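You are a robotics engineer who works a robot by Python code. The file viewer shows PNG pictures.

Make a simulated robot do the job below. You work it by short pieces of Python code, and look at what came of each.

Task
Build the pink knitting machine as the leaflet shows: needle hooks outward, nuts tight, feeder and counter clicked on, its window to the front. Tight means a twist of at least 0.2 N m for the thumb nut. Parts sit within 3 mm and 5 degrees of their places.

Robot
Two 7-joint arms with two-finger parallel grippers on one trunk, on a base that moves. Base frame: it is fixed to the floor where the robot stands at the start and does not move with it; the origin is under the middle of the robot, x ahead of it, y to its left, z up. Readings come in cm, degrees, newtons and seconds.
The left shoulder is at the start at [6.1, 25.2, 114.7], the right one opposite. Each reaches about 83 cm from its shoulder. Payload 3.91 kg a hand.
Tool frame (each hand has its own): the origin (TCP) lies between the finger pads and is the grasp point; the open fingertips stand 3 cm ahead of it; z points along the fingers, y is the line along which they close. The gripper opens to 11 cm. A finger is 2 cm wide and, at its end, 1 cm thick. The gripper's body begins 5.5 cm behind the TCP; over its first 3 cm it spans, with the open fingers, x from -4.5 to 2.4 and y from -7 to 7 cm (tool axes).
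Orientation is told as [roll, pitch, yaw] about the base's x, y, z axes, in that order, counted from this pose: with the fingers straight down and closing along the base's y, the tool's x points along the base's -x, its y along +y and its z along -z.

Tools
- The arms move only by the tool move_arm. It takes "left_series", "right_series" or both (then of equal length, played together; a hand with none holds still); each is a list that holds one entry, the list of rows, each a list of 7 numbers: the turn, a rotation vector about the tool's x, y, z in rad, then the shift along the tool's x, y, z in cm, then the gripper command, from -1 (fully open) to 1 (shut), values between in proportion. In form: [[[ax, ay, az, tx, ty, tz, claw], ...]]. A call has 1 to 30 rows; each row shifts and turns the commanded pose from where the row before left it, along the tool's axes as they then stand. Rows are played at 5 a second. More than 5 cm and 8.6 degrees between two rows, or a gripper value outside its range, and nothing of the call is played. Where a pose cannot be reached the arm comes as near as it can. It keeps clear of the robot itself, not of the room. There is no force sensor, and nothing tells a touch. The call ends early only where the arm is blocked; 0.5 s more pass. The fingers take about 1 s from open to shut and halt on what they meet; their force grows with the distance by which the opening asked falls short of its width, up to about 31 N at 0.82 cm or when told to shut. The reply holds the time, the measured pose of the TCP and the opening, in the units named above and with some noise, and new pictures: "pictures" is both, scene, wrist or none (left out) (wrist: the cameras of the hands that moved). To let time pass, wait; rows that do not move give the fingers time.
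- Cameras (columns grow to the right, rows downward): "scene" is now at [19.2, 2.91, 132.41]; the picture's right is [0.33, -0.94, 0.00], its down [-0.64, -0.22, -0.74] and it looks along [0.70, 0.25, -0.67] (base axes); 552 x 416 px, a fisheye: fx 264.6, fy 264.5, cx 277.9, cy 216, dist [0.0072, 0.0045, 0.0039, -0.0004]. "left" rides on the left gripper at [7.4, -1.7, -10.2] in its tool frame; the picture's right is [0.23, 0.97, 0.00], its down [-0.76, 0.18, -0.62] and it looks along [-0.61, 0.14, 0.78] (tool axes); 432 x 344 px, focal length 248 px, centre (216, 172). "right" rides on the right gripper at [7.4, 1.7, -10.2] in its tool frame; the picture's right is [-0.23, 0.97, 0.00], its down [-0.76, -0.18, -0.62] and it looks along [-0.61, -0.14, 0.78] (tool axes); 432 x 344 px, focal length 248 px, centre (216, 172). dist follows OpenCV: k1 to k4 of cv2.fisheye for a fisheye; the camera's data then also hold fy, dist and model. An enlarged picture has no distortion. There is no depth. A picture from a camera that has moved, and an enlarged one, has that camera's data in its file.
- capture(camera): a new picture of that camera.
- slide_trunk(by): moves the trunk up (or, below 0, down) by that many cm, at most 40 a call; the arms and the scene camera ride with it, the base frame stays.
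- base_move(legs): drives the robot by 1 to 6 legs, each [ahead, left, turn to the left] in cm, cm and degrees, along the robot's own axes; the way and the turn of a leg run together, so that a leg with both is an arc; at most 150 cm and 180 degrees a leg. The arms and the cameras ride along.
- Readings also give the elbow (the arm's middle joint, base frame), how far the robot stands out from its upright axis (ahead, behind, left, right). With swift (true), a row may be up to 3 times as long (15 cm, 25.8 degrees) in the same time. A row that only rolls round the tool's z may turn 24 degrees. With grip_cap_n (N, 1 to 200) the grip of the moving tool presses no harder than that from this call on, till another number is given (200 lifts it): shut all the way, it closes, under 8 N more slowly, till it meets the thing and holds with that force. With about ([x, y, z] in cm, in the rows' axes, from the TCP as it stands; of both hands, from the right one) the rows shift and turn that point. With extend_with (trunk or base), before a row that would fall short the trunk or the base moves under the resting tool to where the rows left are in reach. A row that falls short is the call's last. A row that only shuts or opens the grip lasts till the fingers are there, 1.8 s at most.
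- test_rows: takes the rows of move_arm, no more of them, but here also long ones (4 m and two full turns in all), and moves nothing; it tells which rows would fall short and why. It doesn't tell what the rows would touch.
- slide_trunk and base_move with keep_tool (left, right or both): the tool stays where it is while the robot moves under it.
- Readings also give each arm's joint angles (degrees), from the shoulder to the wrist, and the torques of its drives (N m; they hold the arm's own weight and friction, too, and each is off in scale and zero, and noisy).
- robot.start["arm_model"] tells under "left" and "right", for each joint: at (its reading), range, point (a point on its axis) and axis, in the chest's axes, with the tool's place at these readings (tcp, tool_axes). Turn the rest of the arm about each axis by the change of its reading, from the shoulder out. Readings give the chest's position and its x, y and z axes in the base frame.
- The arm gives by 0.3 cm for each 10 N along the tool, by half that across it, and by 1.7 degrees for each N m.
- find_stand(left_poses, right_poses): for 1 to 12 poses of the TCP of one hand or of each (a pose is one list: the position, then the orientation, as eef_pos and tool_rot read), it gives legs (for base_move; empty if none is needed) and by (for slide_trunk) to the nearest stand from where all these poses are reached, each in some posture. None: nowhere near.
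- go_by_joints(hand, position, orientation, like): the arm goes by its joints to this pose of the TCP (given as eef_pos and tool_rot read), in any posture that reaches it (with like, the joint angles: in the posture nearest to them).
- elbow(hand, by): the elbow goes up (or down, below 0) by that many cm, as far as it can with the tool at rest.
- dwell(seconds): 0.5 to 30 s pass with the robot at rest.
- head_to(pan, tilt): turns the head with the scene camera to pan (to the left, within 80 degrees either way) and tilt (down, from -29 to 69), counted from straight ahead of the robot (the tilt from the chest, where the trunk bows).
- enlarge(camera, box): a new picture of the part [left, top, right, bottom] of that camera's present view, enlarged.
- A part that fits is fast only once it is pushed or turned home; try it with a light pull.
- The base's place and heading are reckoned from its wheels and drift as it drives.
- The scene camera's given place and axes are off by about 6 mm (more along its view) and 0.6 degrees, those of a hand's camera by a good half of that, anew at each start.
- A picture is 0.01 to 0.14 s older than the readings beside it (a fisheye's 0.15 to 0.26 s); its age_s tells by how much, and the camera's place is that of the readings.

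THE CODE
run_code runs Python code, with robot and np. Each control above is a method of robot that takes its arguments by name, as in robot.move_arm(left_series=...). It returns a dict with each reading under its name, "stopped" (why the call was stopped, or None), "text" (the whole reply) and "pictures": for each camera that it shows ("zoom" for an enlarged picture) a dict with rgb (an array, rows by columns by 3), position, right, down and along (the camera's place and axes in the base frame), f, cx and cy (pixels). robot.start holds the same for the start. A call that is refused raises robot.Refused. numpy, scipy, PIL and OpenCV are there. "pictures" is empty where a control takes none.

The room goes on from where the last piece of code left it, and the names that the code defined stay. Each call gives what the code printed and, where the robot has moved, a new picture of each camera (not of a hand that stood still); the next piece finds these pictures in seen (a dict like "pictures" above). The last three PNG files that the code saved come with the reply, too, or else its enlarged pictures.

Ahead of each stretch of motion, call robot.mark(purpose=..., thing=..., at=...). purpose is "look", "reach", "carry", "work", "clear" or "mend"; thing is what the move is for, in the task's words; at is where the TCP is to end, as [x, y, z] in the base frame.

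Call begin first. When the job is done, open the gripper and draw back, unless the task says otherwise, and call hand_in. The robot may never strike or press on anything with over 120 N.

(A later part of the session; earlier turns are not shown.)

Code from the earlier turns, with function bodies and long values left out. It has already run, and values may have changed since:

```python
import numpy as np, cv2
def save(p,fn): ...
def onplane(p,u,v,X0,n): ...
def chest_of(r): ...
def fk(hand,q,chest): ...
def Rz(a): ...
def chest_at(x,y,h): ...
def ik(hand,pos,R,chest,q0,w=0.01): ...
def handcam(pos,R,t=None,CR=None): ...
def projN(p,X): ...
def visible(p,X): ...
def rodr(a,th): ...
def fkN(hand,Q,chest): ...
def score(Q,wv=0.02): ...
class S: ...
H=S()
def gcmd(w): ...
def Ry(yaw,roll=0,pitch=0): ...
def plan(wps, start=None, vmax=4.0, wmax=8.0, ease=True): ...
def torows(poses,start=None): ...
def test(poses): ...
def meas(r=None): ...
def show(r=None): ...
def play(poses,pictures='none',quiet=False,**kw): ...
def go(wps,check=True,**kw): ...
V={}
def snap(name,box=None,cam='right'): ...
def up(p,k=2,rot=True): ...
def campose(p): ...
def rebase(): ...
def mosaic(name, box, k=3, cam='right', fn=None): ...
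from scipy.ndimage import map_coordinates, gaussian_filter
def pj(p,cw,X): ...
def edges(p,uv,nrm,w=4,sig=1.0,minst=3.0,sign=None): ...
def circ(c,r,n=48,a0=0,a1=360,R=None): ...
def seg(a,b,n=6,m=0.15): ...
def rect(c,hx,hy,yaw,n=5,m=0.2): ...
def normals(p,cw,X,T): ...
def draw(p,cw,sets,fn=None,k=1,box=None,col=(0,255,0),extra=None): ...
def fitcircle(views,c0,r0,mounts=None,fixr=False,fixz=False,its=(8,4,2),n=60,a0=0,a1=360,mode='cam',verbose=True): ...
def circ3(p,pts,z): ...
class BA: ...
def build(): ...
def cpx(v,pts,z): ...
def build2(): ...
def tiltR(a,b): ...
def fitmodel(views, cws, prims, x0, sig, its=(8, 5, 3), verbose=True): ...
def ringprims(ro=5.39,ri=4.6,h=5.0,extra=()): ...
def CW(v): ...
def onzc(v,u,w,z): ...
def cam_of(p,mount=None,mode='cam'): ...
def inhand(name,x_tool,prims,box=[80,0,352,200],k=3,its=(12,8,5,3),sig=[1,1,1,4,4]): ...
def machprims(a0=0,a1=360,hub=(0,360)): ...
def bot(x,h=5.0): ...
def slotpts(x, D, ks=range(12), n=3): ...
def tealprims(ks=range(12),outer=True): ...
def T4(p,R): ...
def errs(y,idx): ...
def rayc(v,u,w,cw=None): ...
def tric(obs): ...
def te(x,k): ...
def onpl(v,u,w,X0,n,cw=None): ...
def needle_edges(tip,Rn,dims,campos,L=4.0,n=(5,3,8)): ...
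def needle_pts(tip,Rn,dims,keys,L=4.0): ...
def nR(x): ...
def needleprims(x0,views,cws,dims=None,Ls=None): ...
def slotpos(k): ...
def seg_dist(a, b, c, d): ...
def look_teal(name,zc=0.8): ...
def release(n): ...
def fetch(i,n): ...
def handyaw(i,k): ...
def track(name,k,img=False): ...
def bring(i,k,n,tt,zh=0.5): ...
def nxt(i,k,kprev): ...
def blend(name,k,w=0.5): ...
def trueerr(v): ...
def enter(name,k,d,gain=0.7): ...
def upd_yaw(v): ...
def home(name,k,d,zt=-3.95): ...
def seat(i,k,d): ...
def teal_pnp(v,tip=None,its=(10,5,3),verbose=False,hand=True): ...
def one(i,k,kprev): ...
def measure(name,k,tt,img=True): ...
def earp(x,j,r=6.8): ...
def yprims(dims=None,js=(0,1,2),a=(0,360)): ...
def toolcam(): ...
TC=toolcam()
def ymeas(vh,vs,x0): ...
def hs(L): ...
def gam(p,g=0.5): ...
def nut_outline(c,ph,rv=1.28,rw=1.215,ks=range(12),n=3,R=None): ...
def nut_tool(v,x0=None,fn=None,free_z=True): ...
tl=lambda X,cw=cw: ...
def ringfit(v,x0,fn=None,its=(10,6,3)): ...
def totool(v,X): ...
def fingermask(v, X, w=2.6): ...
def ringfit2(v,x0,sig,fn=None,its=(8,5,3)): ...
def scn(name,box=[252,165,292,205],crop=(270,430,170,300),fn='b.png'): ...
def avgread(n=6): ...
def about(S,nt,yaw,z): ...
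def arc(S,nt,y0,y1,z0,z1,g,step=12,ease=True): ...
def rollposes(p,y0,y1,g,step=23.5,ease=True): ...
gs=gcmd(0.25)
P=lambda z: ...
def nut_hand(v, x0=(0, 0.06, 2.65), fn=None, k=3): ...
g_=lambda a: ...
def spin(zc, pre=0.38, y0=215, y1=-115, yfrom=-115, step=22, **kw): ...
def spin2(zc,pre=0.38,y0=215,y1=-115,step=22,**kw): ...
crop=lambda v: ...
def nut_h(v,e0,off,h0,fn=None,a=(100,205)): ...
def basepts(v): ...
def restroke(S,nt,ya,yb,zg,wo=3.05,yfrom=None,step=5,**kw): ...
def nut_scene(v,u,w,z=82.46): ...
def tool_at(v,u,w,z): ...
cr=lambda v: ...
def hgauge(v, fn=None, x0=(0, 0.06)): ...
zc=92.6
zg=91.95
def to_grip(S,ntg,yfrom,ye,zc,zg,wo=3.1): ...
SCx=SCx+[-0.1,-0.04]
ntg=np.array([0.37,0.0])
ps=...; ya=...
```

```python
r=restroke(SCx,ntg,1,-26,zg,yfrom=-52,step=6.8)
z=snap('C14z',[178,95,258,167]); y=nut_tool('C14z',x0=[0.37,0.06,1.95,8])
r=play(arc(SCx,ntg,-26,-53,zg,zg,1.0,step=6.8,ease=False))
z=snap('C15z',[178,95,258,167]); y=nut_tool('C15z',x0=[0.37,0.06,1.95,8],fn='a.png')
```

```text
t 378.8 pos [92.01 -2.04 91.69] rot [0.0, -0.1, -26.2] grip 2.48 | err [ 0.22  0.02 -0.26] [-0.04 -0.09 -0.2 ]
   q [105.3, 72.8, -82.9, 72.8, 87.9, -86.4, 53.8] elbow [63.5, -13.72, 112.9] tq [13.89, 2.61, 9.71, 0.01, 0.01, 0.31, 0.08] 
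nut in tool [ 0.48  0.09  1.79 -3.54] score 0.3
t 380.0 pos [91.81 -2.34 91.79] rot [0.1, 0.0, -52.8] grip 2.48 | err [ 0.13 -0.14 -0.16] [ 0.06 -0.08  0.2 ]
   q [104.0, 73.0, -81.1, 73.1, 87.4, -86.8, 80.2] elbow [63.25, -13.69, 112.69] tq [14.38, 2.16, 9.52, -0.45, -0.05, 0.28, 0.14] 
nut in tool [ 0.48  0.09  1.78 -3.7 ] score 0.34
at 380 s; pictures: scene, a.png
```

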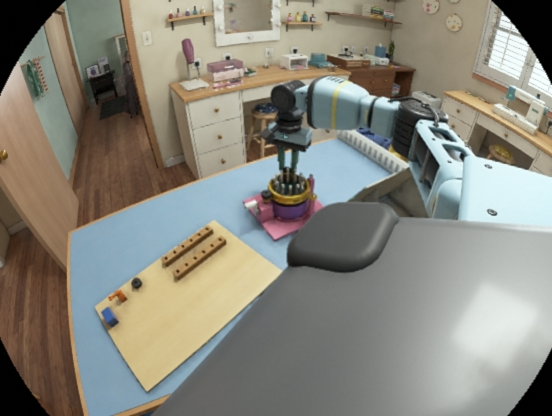

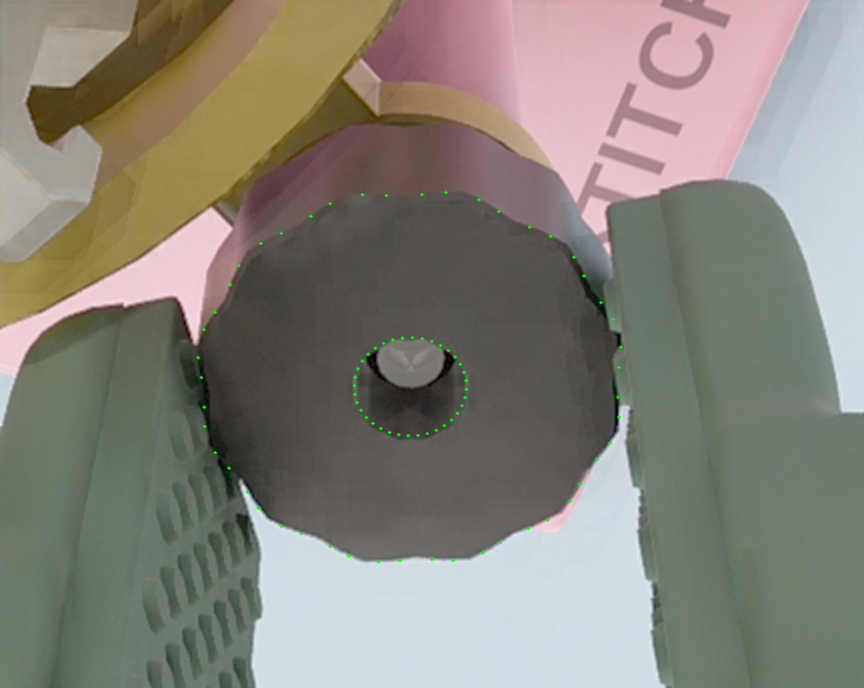

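```python
SCx=SCx+[-0.03,0.04]
r=restroke(SCx,ntg,1,-17,zg,yfrom=-53,step=6)
z=snap('C16z',[178,95,258,167]); y=nut_tool('C16z',x0=[0.45,0.06,1.85,8])
for k,(ya,yb) in enumerate([(-17,-35),(-35,-53)]):
    r=play(arc(SCx,ntg,ya,yb,zg,zg,1.0,step=6,ease=False))
    z=snap('C%dz'%(17+k),[178,95,258,167]); y=nut_tool('C%dz'%(17+k),x0=[0.45,0.06,1.85,8],fn='a.png')
```

```text
t 384.1 pos [92.15 -1.99 92.01] rot [-0.4, -0.1, -16.8] grip 2.37 | err [ 0.37 -0.02  0.06] [-0.41  0.02  0.2 ]
   q [104.3, 72.2, -82.3, 72.4, 87.3, -86.5, 44.4] elbow [63.77, -13.25, 113.13] tq [12.6, 1.39, 7.72, 1.05, 0.85, 0.11, 0.22] 
nut in tool [ 0.34  0.05  2.21 20.2 ] score 0.43
t 385.0 pos [92.05 -2.05 91.9 ] rot [-0.3, -0.2, -34.4] grip 2.37 | err [ 0.32  0.02 -0.05] [-0.36  0.01  0.6 ]
   q [103.5, 72.4, -81.1, 72.6, 87.0, -86.8, 61.9] elbow [63.37, -13.44, 113.04] tq [12.85, 1.87, 8.77, 0.16, 0.68, -0.16, 0.2] 
nut in tool [ 0.33  0.05  2.2  19.98] score 0.47
t 386.0 pos [91.91 -2.18 91.94] rot [-0.2, -0.4, -52.7] grip 2.37 | err [ 0.26 -0.02 -0.01] [-0.44 -0.08  0.3 ]
   q [102.5, 72.6, -79.9, 72.8, 86.5, -86.9, 80.3] elbow [63.31, -13.5, 112.74] tq [11.71, 2.42, 8.35, -0.34, 0.27, 0.14, 0.31] 
nut in tool [ 0.49  0.09  1.95 19.21] score 0.48
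at 386 s; pictures: scene, a.png
```

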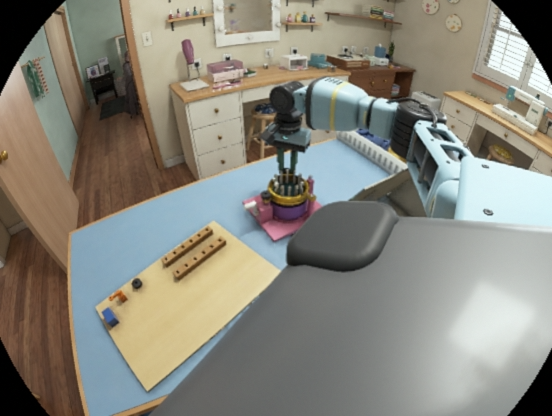

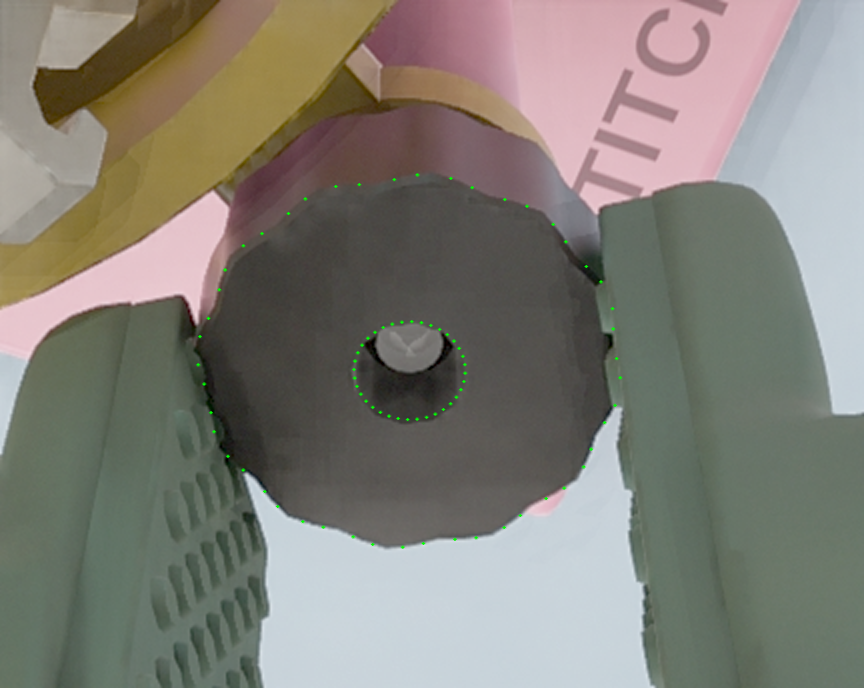

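```python
SCx=SCx+[0.04,0.0]
r=restroke(SCx,ntg,-16.5,-50,zg,yfrom=-53,step=5.6)
z=snap('C19z',[178,95,258,167]); y=nut_tool('C19z',x0=[0.45,0.06,1.9,8],fn='a.png')
```

```text
t 390.2 pos [91.95 -2.2  91.87] rot [-0.2, 0.0, -49.8] grip 2.42 | err [ 0.24 -0.06 -0.08] [-0.13  0.15  0.2 ]
   q [101.4, 72.4, -78.8, 72.3, 86.6, -86.9, 76.9] elbow [63.31, -13.31, 112.73] tq [12.81, 3.92, 8.4, -0.14, 0.12, 0.35, 0.29] 
nut in tool [ 0.56  0.09  1.84 -5.42] score 0.27
at 390 s; pictures: scene, a.png
```

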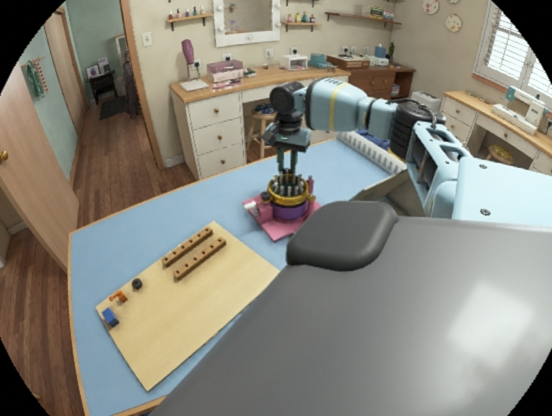

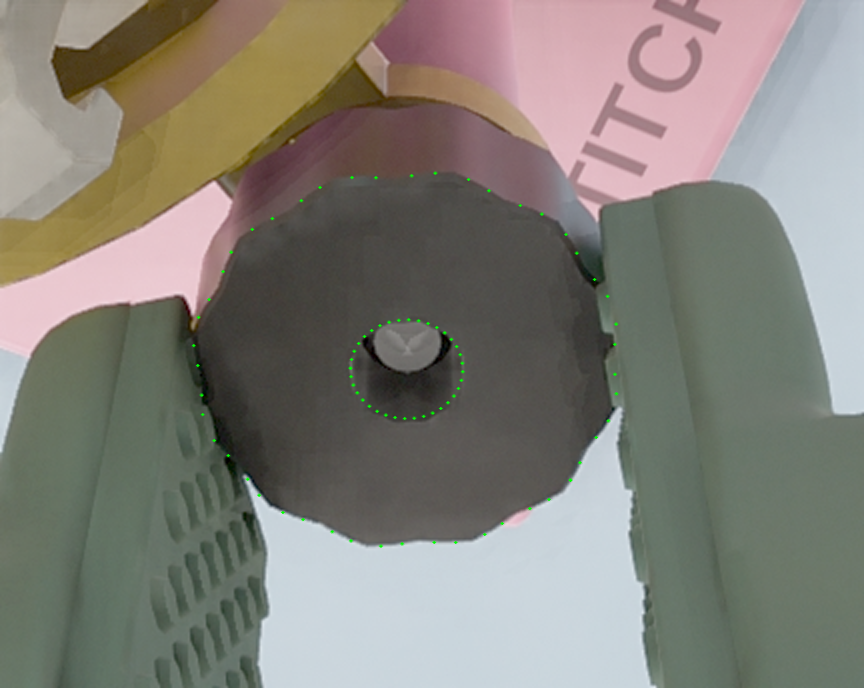

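```python
robot.mark(purpose='clear',thing='thumb nut',at=[91.9,0,95.5])
pa=H.pos.copy()
ps=[(H.pos,H.R,gcmd(3.2))]+plan([dict(p=pa+[0.1,-0.05,1.5],R=Ry(-48),g=gcmd(3.3),v=0.8),dict(p=[92.2,-1.0,96],R=Ry(-42),v=2.2)],start=(H.pos,H.R,gcmd(3.2)),ease=False)
ps2=plan([dict(p=[90.5,8,97],R=Ry(-22),v=3.4),dict(p=[79.2,41.5,92.5],R=Ry(47),g=gcmd(3.8),v=3.6),dict(p=[78.15,44.72,86.9],R=Ry(53),v=1.8)],start=ps[-1])
print(test(ps+ps2),len(ps),len(ps2))
play(ps[:3],quiet=True)
robot.mark(purpose='reach',thing='thumb nut',at=[78.3,44.75,84.65])
r=play(ps[3:]+ps2)
z=snap('t1z',[180,90,250,146])
def nut_auto(v,z0,fn=None):
    im=np.asarray(V[v]['rgb']).astype(float).sum(2); im=gaussian_filter(im,10); im[:60]=1e4; im[-60:]=1e4; im[:,:90]=1e4; im[:,-90:]=1e4
    w,u=np.unravel_index(im.argmin(),im.shape); return nut_tool(v,x0=[*tool_at(v,u,w,z0),0],fn=fn)
y=nut_auto('t1z',4.3,'a.png')
m=mosaic('t1m',[200,0,432,200],3)
```

```text
every row is in reach 5 18
t 396.4 pos [78.69 44.85 86.88] rot [-0.1, 0.3, 52.6] grip 3.72 | err [ 0.54  0.13 -0.02] [-0.3  0.1 -0.4]
   q [104.6, 19.3, -88.0, 70.4, 80.9, -85.3, 26.1] elbow [69.95, 15.45, 108.77] tq [20.17, 0.36, 7.95, 0.51, -0.15, 0.1, -0.01] 
nut in tool [ 0.18  0.29  4.4  16.35] score 0.67
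at 396 s; pictures: scene, right, a.png, t1m.png
```

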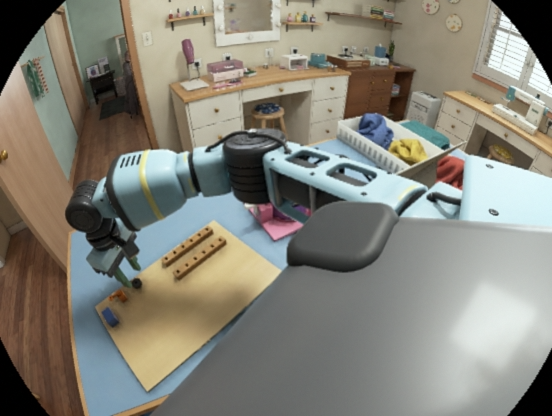

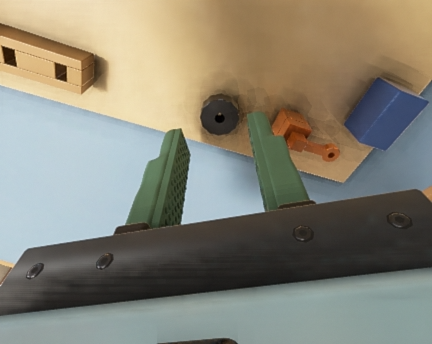

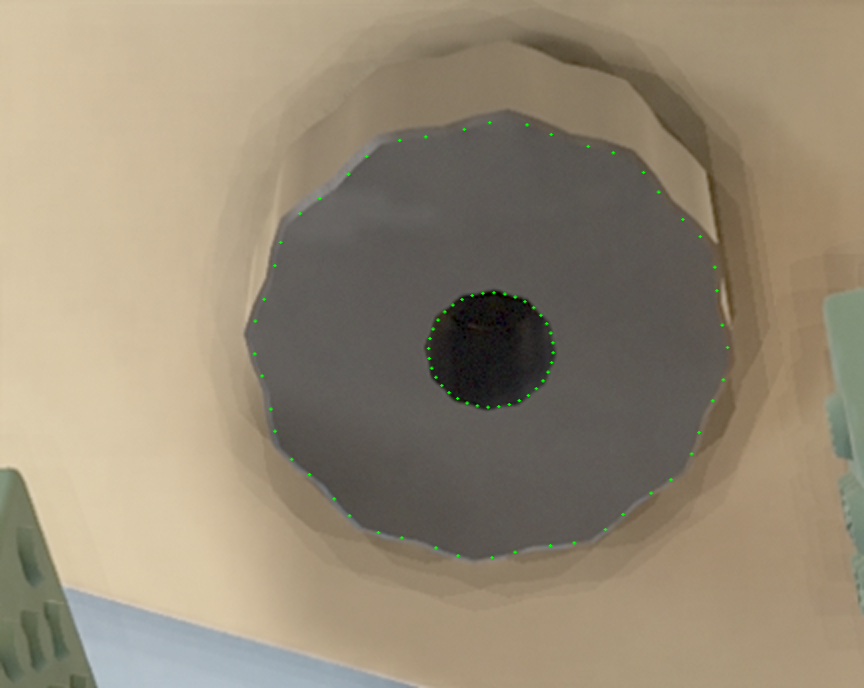

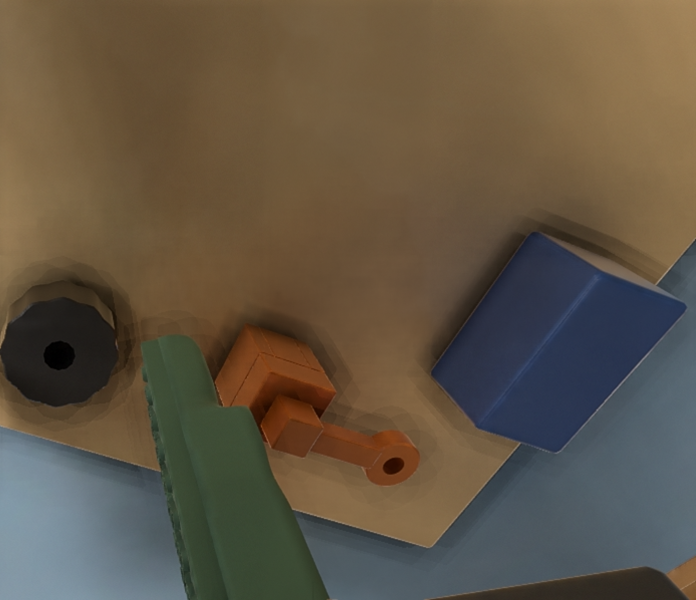

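```python
m=mosaic('f0m',[262,65,432,175],5,fn='f0m.png')
ps=plan([dict(p=[78.08,44.72,84.66],R=Ry(53),g=gcmd(3.3),v=0.8)])
r=play(ps+[(ps[-1][0],ps[-1][1],gcmd(3.0)),(ps[-1][0],ps[-1][1],1.0)],grip_cap_n=20)
z=snap('t1c',[185,112,253,166]); y=nut_auto('t1c',2.05,'a.png')
m=mosaic('f1m',[262,85,432,215],5,fn='f1m.png')
```

```text
t 398.5 pos [78.51 44.65 84.56] rot [0.0, 0.2, 52.8] grip 2.5 | err [ 0.43 -0.07 -0.1 ] [-0.16  0.12 -0.2 ]
   q [102.5, 19.1, -88.4, 69.8, 79.4, -83.4, 25.9] elbow [69.81, 15.72, 107.88] tq [20.47, 0.11, 8.1, 0.74, 0.02, -0.14, -0.04] 
nut in tool [-0.03  0.05  2.07 15.85] score 0.36
at 399 s; pictures: scene, right, f0m.png, a.png, f1m.png
```

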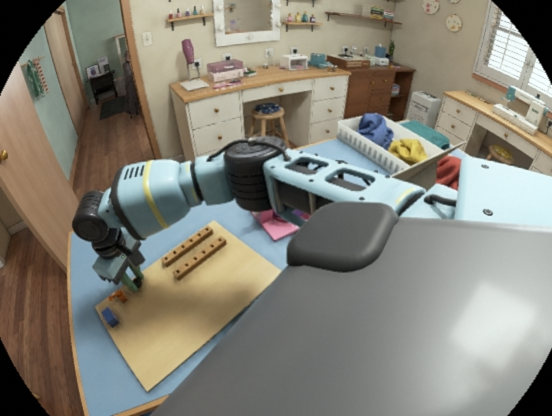

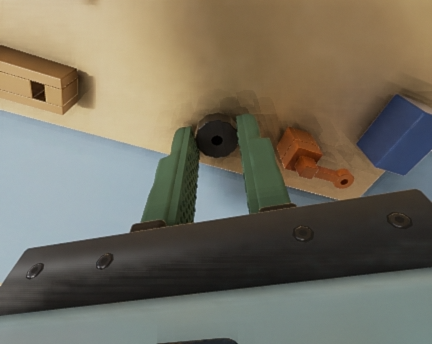

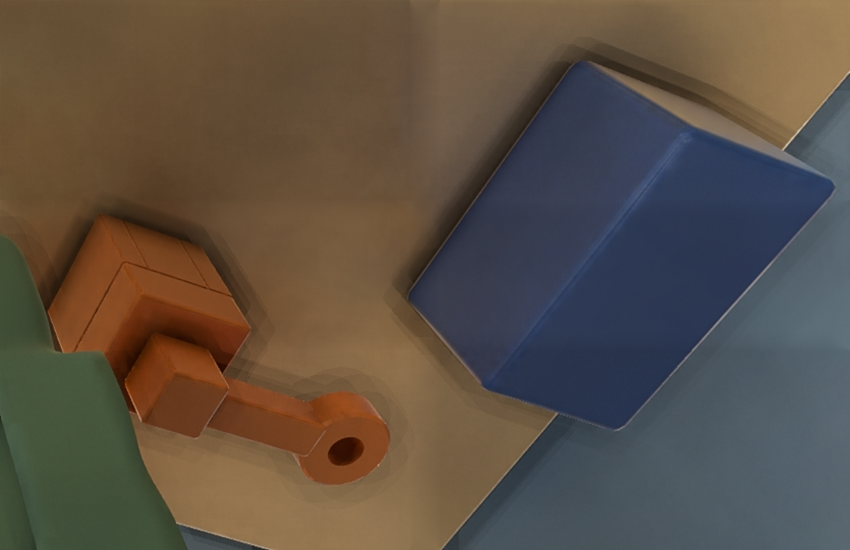

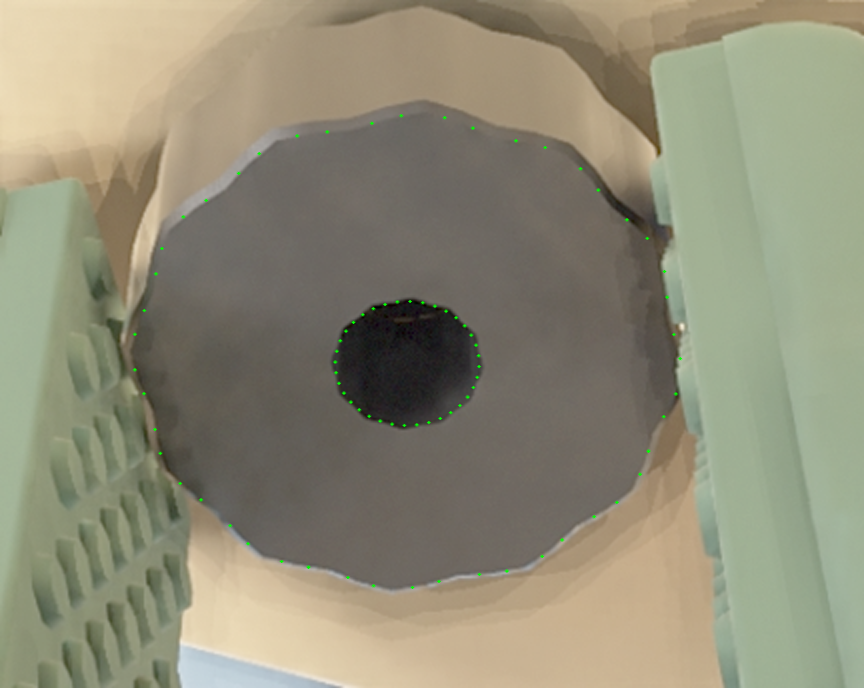

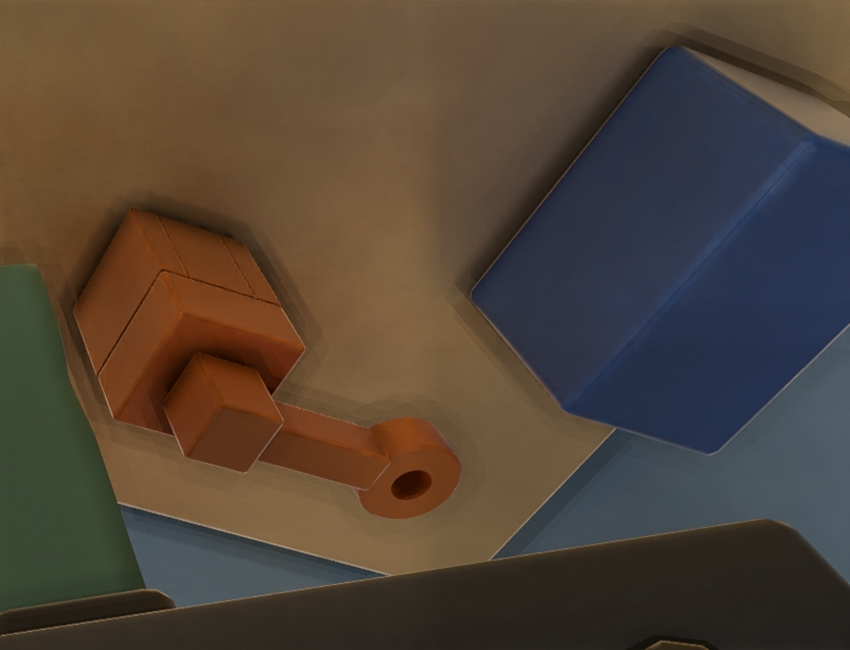

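```python
NT=np.array([-0.03,0.05,2.07]); SB=np.array([79.85,-3.05])
pB,RB=about(SB,[NT[0],0],53,95.2)
robot.mark(purpose='carry',thing='thumb nut',at=[float(pB[0]),float(pB[1]),92.3])
pa=H.pos.copy()
wps=[dict(p=pa+[0.1,-0.3,3.5],v=1.6),dict(p=[78.8,32,94],v=3.6),dict(p=[79.5,2,97.2],v=3.6),dict(p=pB+[-0.05,0.6,1.3],v=2),dict(p=pB,R=RB,v=0.7)]
r=go(wps)
m=mosaic('B1m',[60,0,400,220],3)
z=snap('B1z',[178,90,258,162]); save(up(gam(z),2.5,False),'a.png')
s=snap('B1s',[290,168,330,208],'scene'); save(up(gam(s),2,False),'b.png')
```

```text
t 403.0 pos [80.19 -3.01 95.19] rot [0.0, 0.3, 52.8] grip 2.5 | err [ 0.36  0.06 -0.01] [-0.24  0.18 -0.2 ]
   q [101.8, 92.1, -78.4, 105.1, 89.9, -88.1, -12.2] elbow [55.01, -20.75, 115.55] tq [7.44, 4.33, 8.49, -0.79, -0.05, 0.05, -0.05]
at 403 s; pictures: scene, right, B1m.png, a.png, b.png
```

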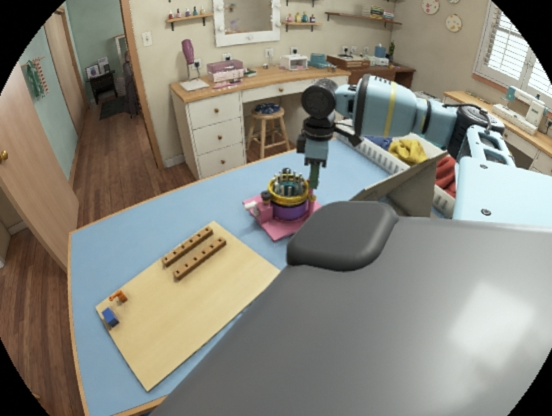

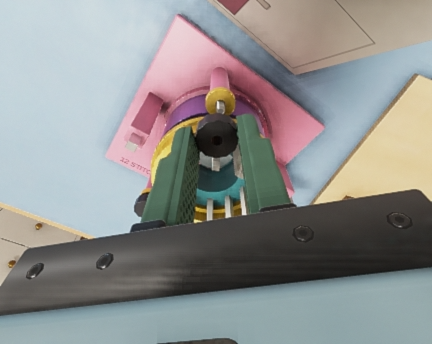

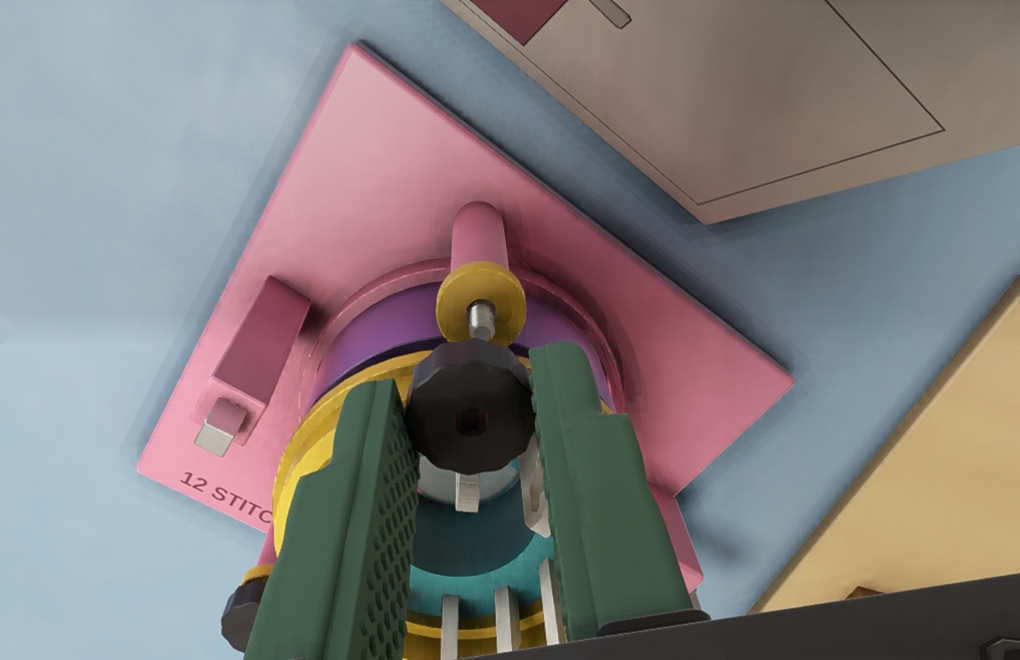

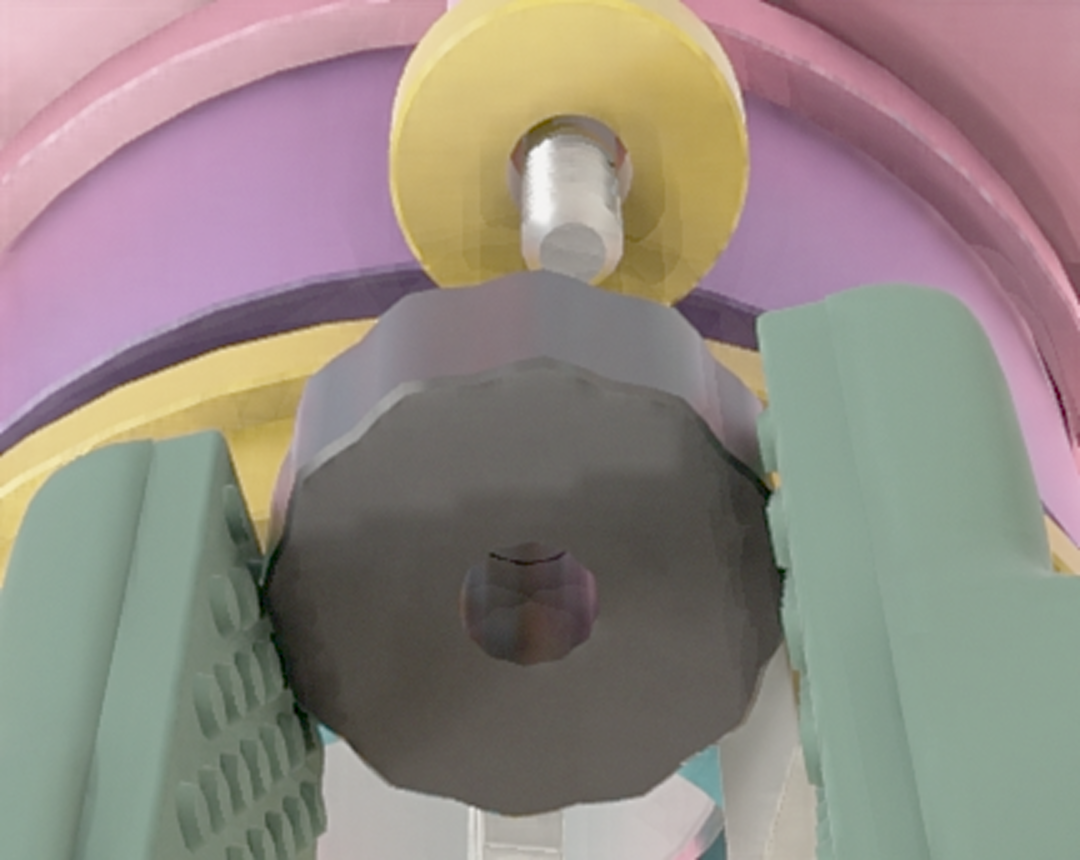

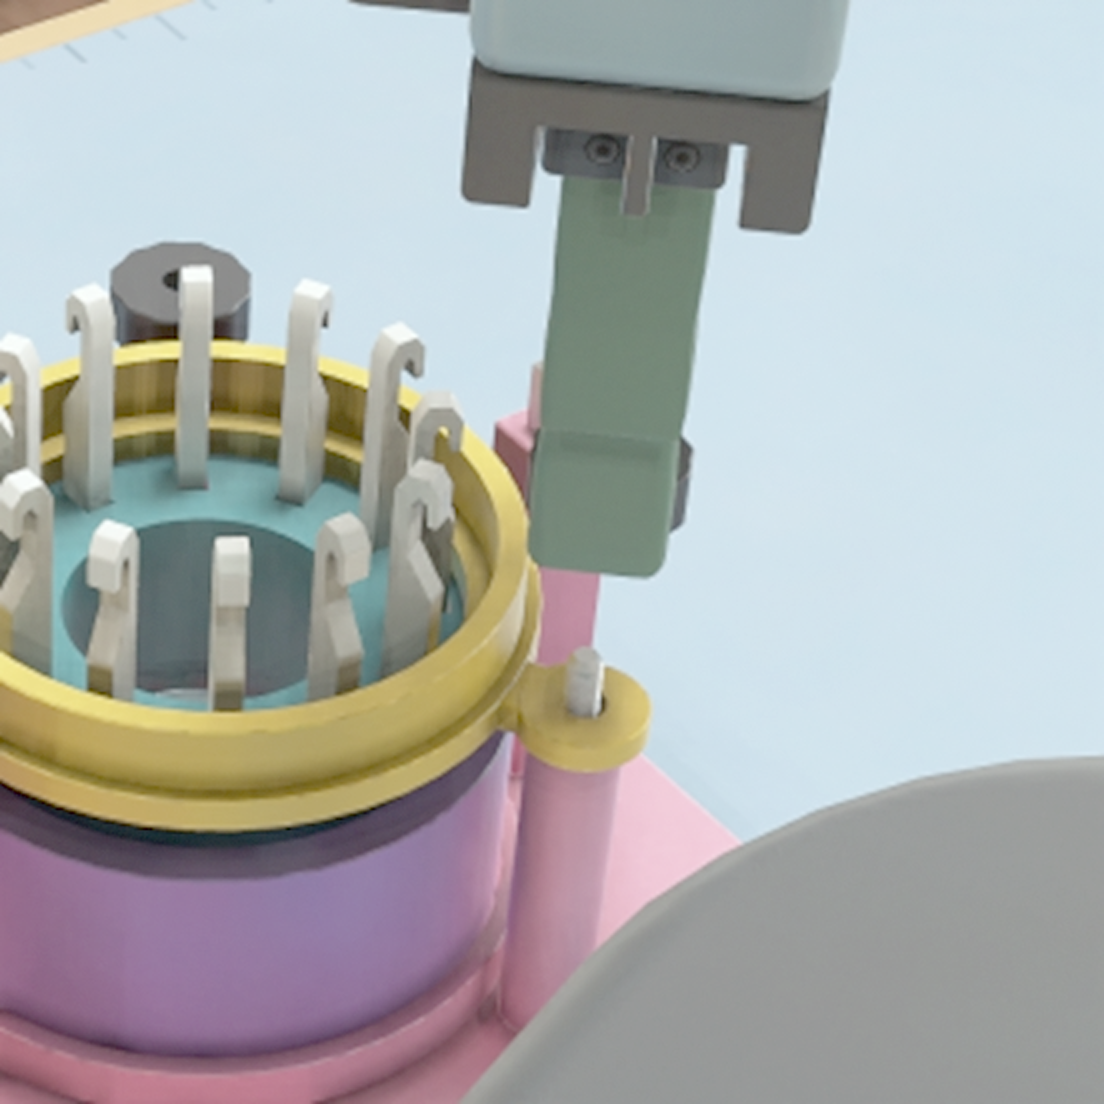

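```python
V['B1zg']=gam(V['B1z'])
ex=fitmodel(['B1zg'],[TC],[(lambda x:circ(x,1.09,40,-130,110),),(lambda x:circ(x,0.365,12,-100,80),)],tool_at('B1z',570/2.5,172/2.5,6.85),[.3,.3,.3],its=(6,4,3))
print('ear',ex,'tip',tool_at('B1z',573/2.5,254/2.5,ex[2]-1.02),tool_at('B1z',573/2.5,254/2.5,95.19-89.42),'nut',tool_at('B1z',529/2.5,603/2.5,2.07))
tip,e1=tric([('B1z',573/2.5,254/2.5),('B1s',586/2,657/2)]); print(tip,e1,totool('B1z',tip))
cw=CW('B1z'); toW=lambda t,cw:cw[0]+cw[1]@(TC[1].T@(t-TC[0]))
nw=toW(tool_at('B1z',529/2.5,603/2.5,2.07),cw); print('nut world',nw)
draw(gam(V['B1s']),CW('B1s'),[circ(nw,1.26,60)[0],circ(nw-[0,0,0.92],1.26,60)[0],circ(tip,0.19,8)[0]],'a.png',5,box=[230,180,380,400])
draw(V['B1zg'],TC,[circ(ex,1.09,40)[0],circ(ex,0.365,16)[0]],'b.png',2);
```

```text
fit [0.16 0.36 6.66] | 0.1(29) 0.2(12)
ear [0.16 0.36 6.66] tip [0.1  0.36 5.64] [0.04 0.35 5.77] nut [-0.02  0.05  2.07]
[79.97 -2.97 89.36] [0.03, 0.03] [-0.02  0.33  5.83]
nut world [80.2  -3.13 93.13]
at 403 s; pictures: a.png, b.png
```

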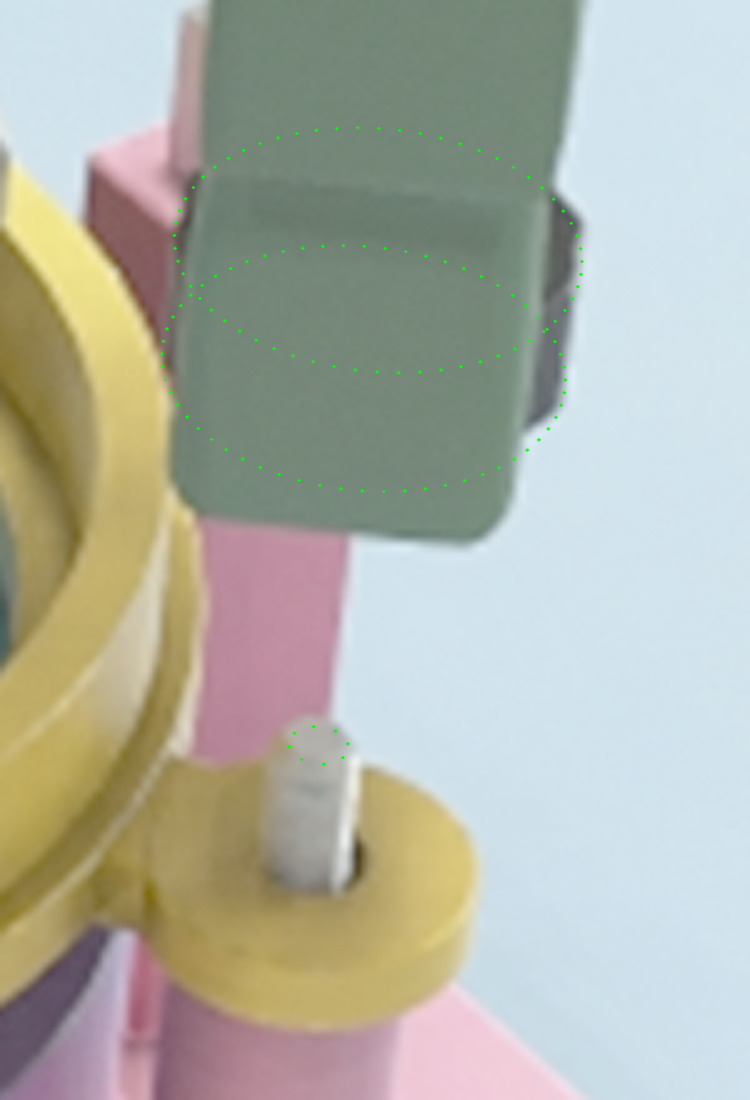

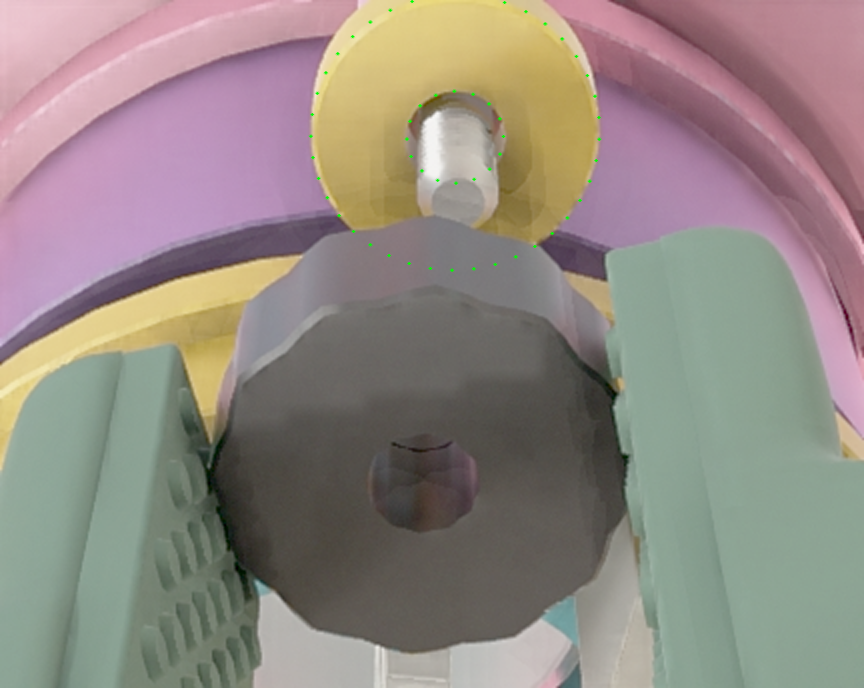

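```python
r=go([dict(p=H.pos+[-0.18,0.15,-2.05],v=0.7)])
z=snap('B2z',[178,90,258,162]); V['B2zg']=gam(z)
zz=6.83-(95.19-meas()[0][2])
fe=lambda x:circ([x[0],x[1],zz],1.09,30,-85,60)
ex1=fitmodel(['B1zg'],[TC],[(lambda x:circ([x[0],x[1],6.83],1.09,30,-85,60),)],[0.08,0.35],[.3,.3],its=(5,3,2))
ex2=fitmodel(['B2zg'],[TC],[(fe,)],[0.06,0.08],[.3,.3],its=(8,4,2)); print(zz,ex1,ex2)
draw(V['B2zg'],TC,[fe(ex2)[0]],'b.png',2)
s=snap('B2s',[290,168,330,208],'scene'); cw=CW('B2z'); nw=toW(np.array([-0.02,0.05,2.07]),cw); print(nw)
draw(gam(V['B2s']),CW('B2s'),[circ(nw,1.26,60)[0],circ(nw-[0,0,0.92],1.26,60)[0],circ(tip,0.19,8)[0]],'a.png',5,box=[230,230,380,400]);
```

```text
t 404.1 pos [79.95 -2.74 93.31] rot [0.0, 0.3, 52.8] grip 2.5 | err [0.3  0.18 0.16] [-0.24  0.18 -0.2 ]
   q [99.8, 92.0, -79.8, 105.6, 89.1, -84.9, -11.6] elbow [54.98, -20.73, 115.14] tq [7.62, 4.73, 8.82, -0.3, -0.09, 0.06, -0.02] 
fit [0.1  0.35] | 0.3(18)
fit [0.07 0.04] | 0.4(30)
4.950000000000005 [0.1  0.35] [0.07 0.04]
[79.96 -2.81 91.23]
at 404 s; pictures: scene, right, b.png, a.png
```

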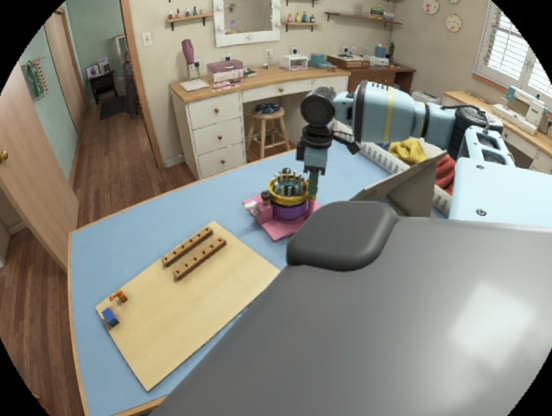

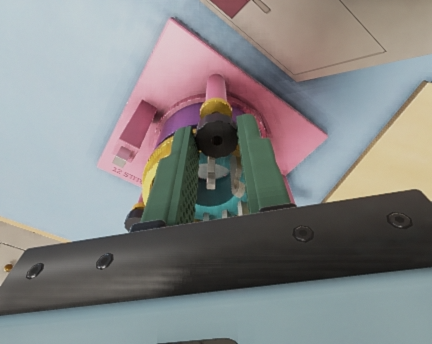

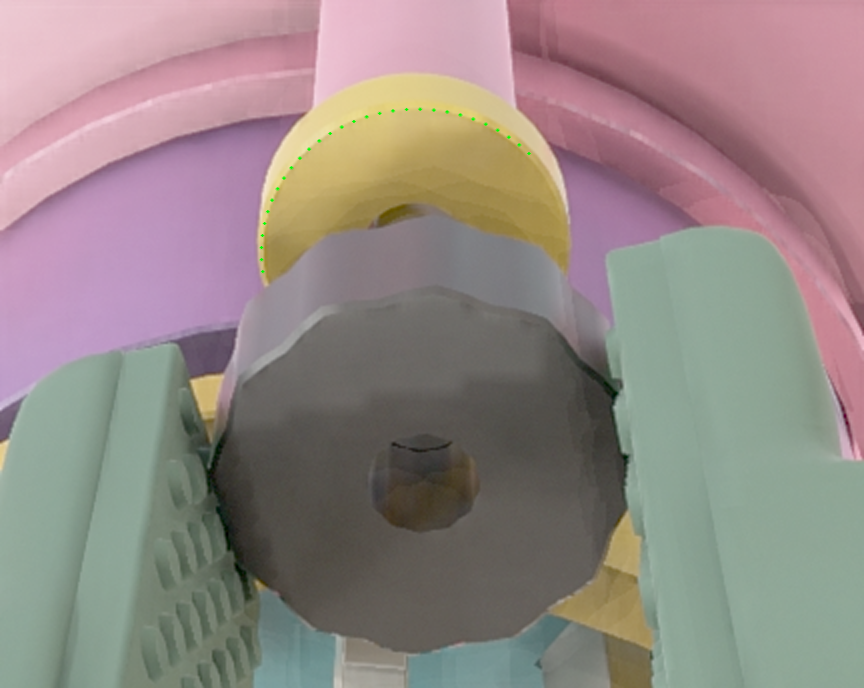

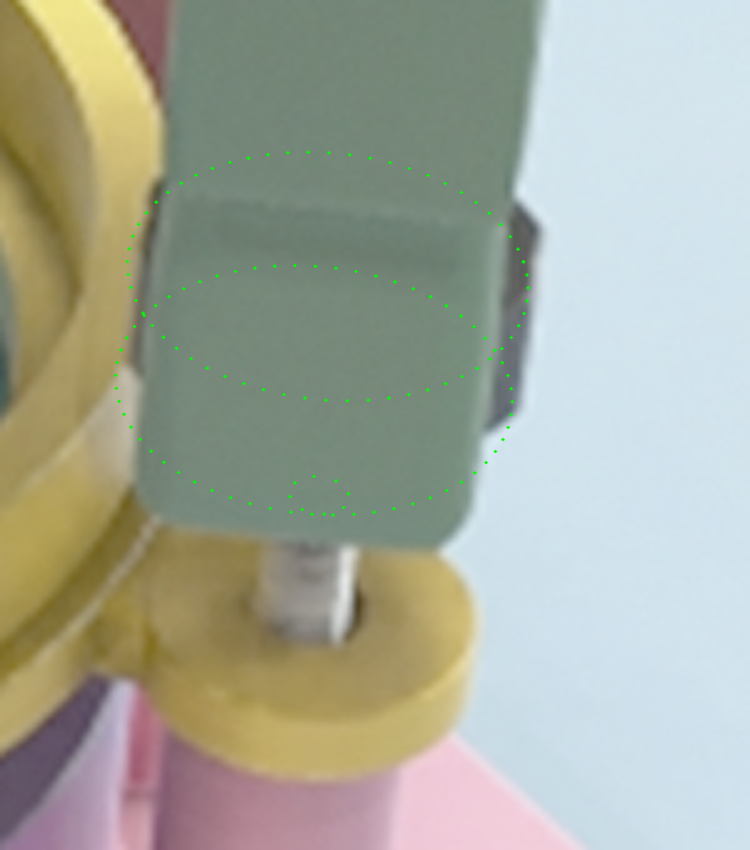

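```python
r=go([dict(p=H.pos+[0.01,-0.03,-0.85],v=0.2)])
z=snap('B3z',[178,90,258,162]); V['B3zg']=gam(z); y=nut_tool('B3z',x0=[-0.03,0.05,2.07,15],fn='a.png')
s=snap('B3s',[290,168,330,208],'scene'); save(cv2.resize(gam(s)['rgb'][240:410,230:380],None,fx=5,fy=5,interpolation=cv2.INTER_CUBIC),'b.png')
```

```text
t 405.4 pos [79.87 -2.9  92.43] rot [0.0, 0.3, 52.8] grip 2.5 | err [0.21 0.05 0.13] [-0.24  0.18 -0.2 ]
   q [98.8, 91.9, -80.4, 105.3, 88.7, -83.4, -11.7] elbow [54.98, -20.79, 115.11] tq [7.32, 4.7, 8.22, -0.51, -0.13, 0.01, -0.03] 
nut in tool [ 0.02  0.07  1.98 13.89] score 0.99
at 405 s; pictures: scene, right, a.png, b.png
```

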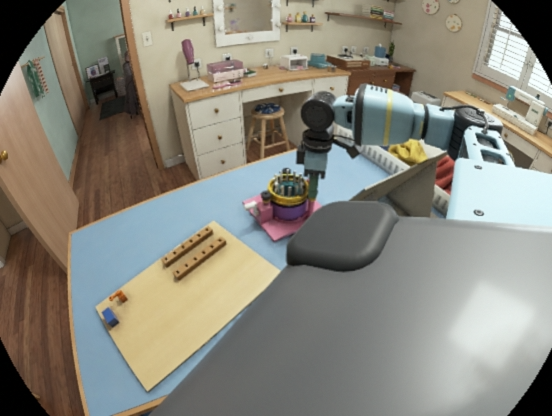

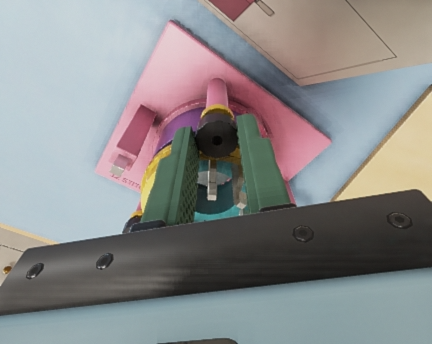

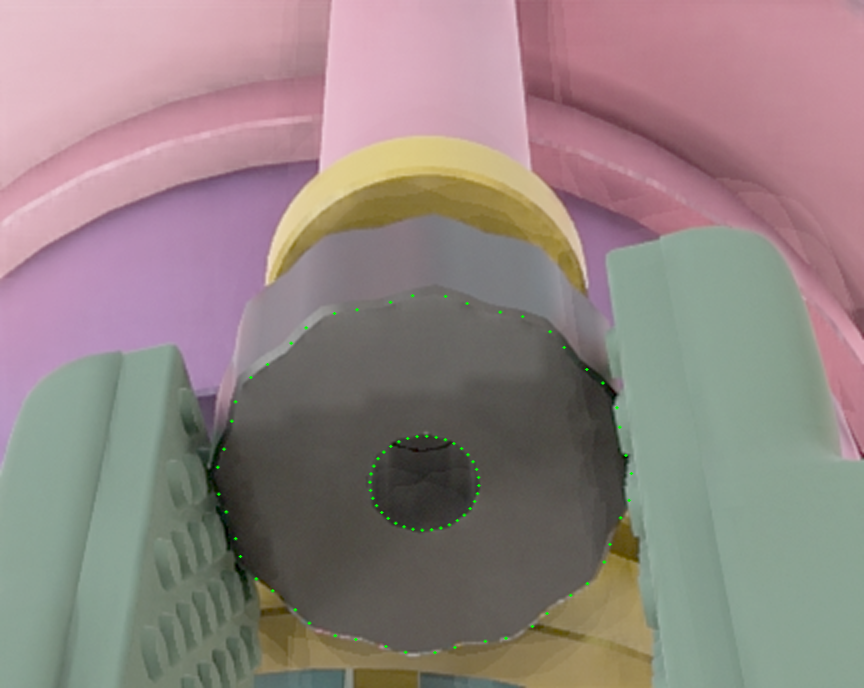

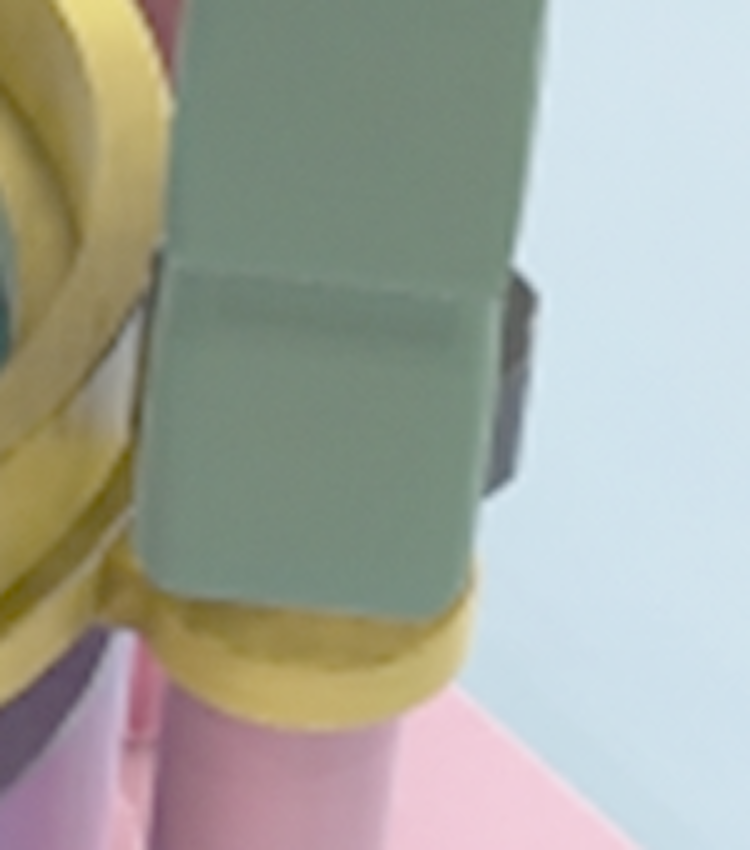

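```python
nt=np.array([-0.02,0.0]); SB=(H.pos+H.R@np.array([*nt,0]))[:2]; z1=H.pos[2]-0.42; print(SB,z1)
robot.mark(purpose='work',thing='thumb nut',at=[float(SB[0]),float(SB[1]),92.0])
r=play([(*about(SB,nt,53,z1+0.26),1.0),(*about(SB,nt,53,z1+0.1),1.0),(*about(SB,nt,52,z1),1.0)]+arc(SB,nt,52,17,z1,z1,1.0,step=8,ease=False))
z=snap('B4z',[178,95,258,167]); y=nut_tool('B4z',x0=[-0.03,0.05,2.0,15],fn='a.png')
s=snap('B4s',[290,168,330,208],'scene'); save(cv2.resize(gam(s)['rgb'][240:410,230:380],None,fx=5,fy=5,interpolation=cv2.INTER_CUBIC),'b.png')
```

```text
[79.67 -2.94] 91.88000000000001
t 407.6 pos [79.9  -2.99 92.19] rot [-0.2, -0.1, 16.8] grip 2.5 | err [ 0.25 -0.05  0.31] [-0.16 -0.15 -0.2 ]
   q [96.6, 91.9, -78.6, 105.3, 88.5, -82.7, 24.3] elbow [54.98, -20.79, 115.11] tq [6.29, 5.0, 7.62, -1.1, -0.53, 0.33, 0.0] 
nut in tool [-0.03  0.06  2.05 14.89] score 0.57
at 408 s; pictures: scene, right, a.png, b.png
```

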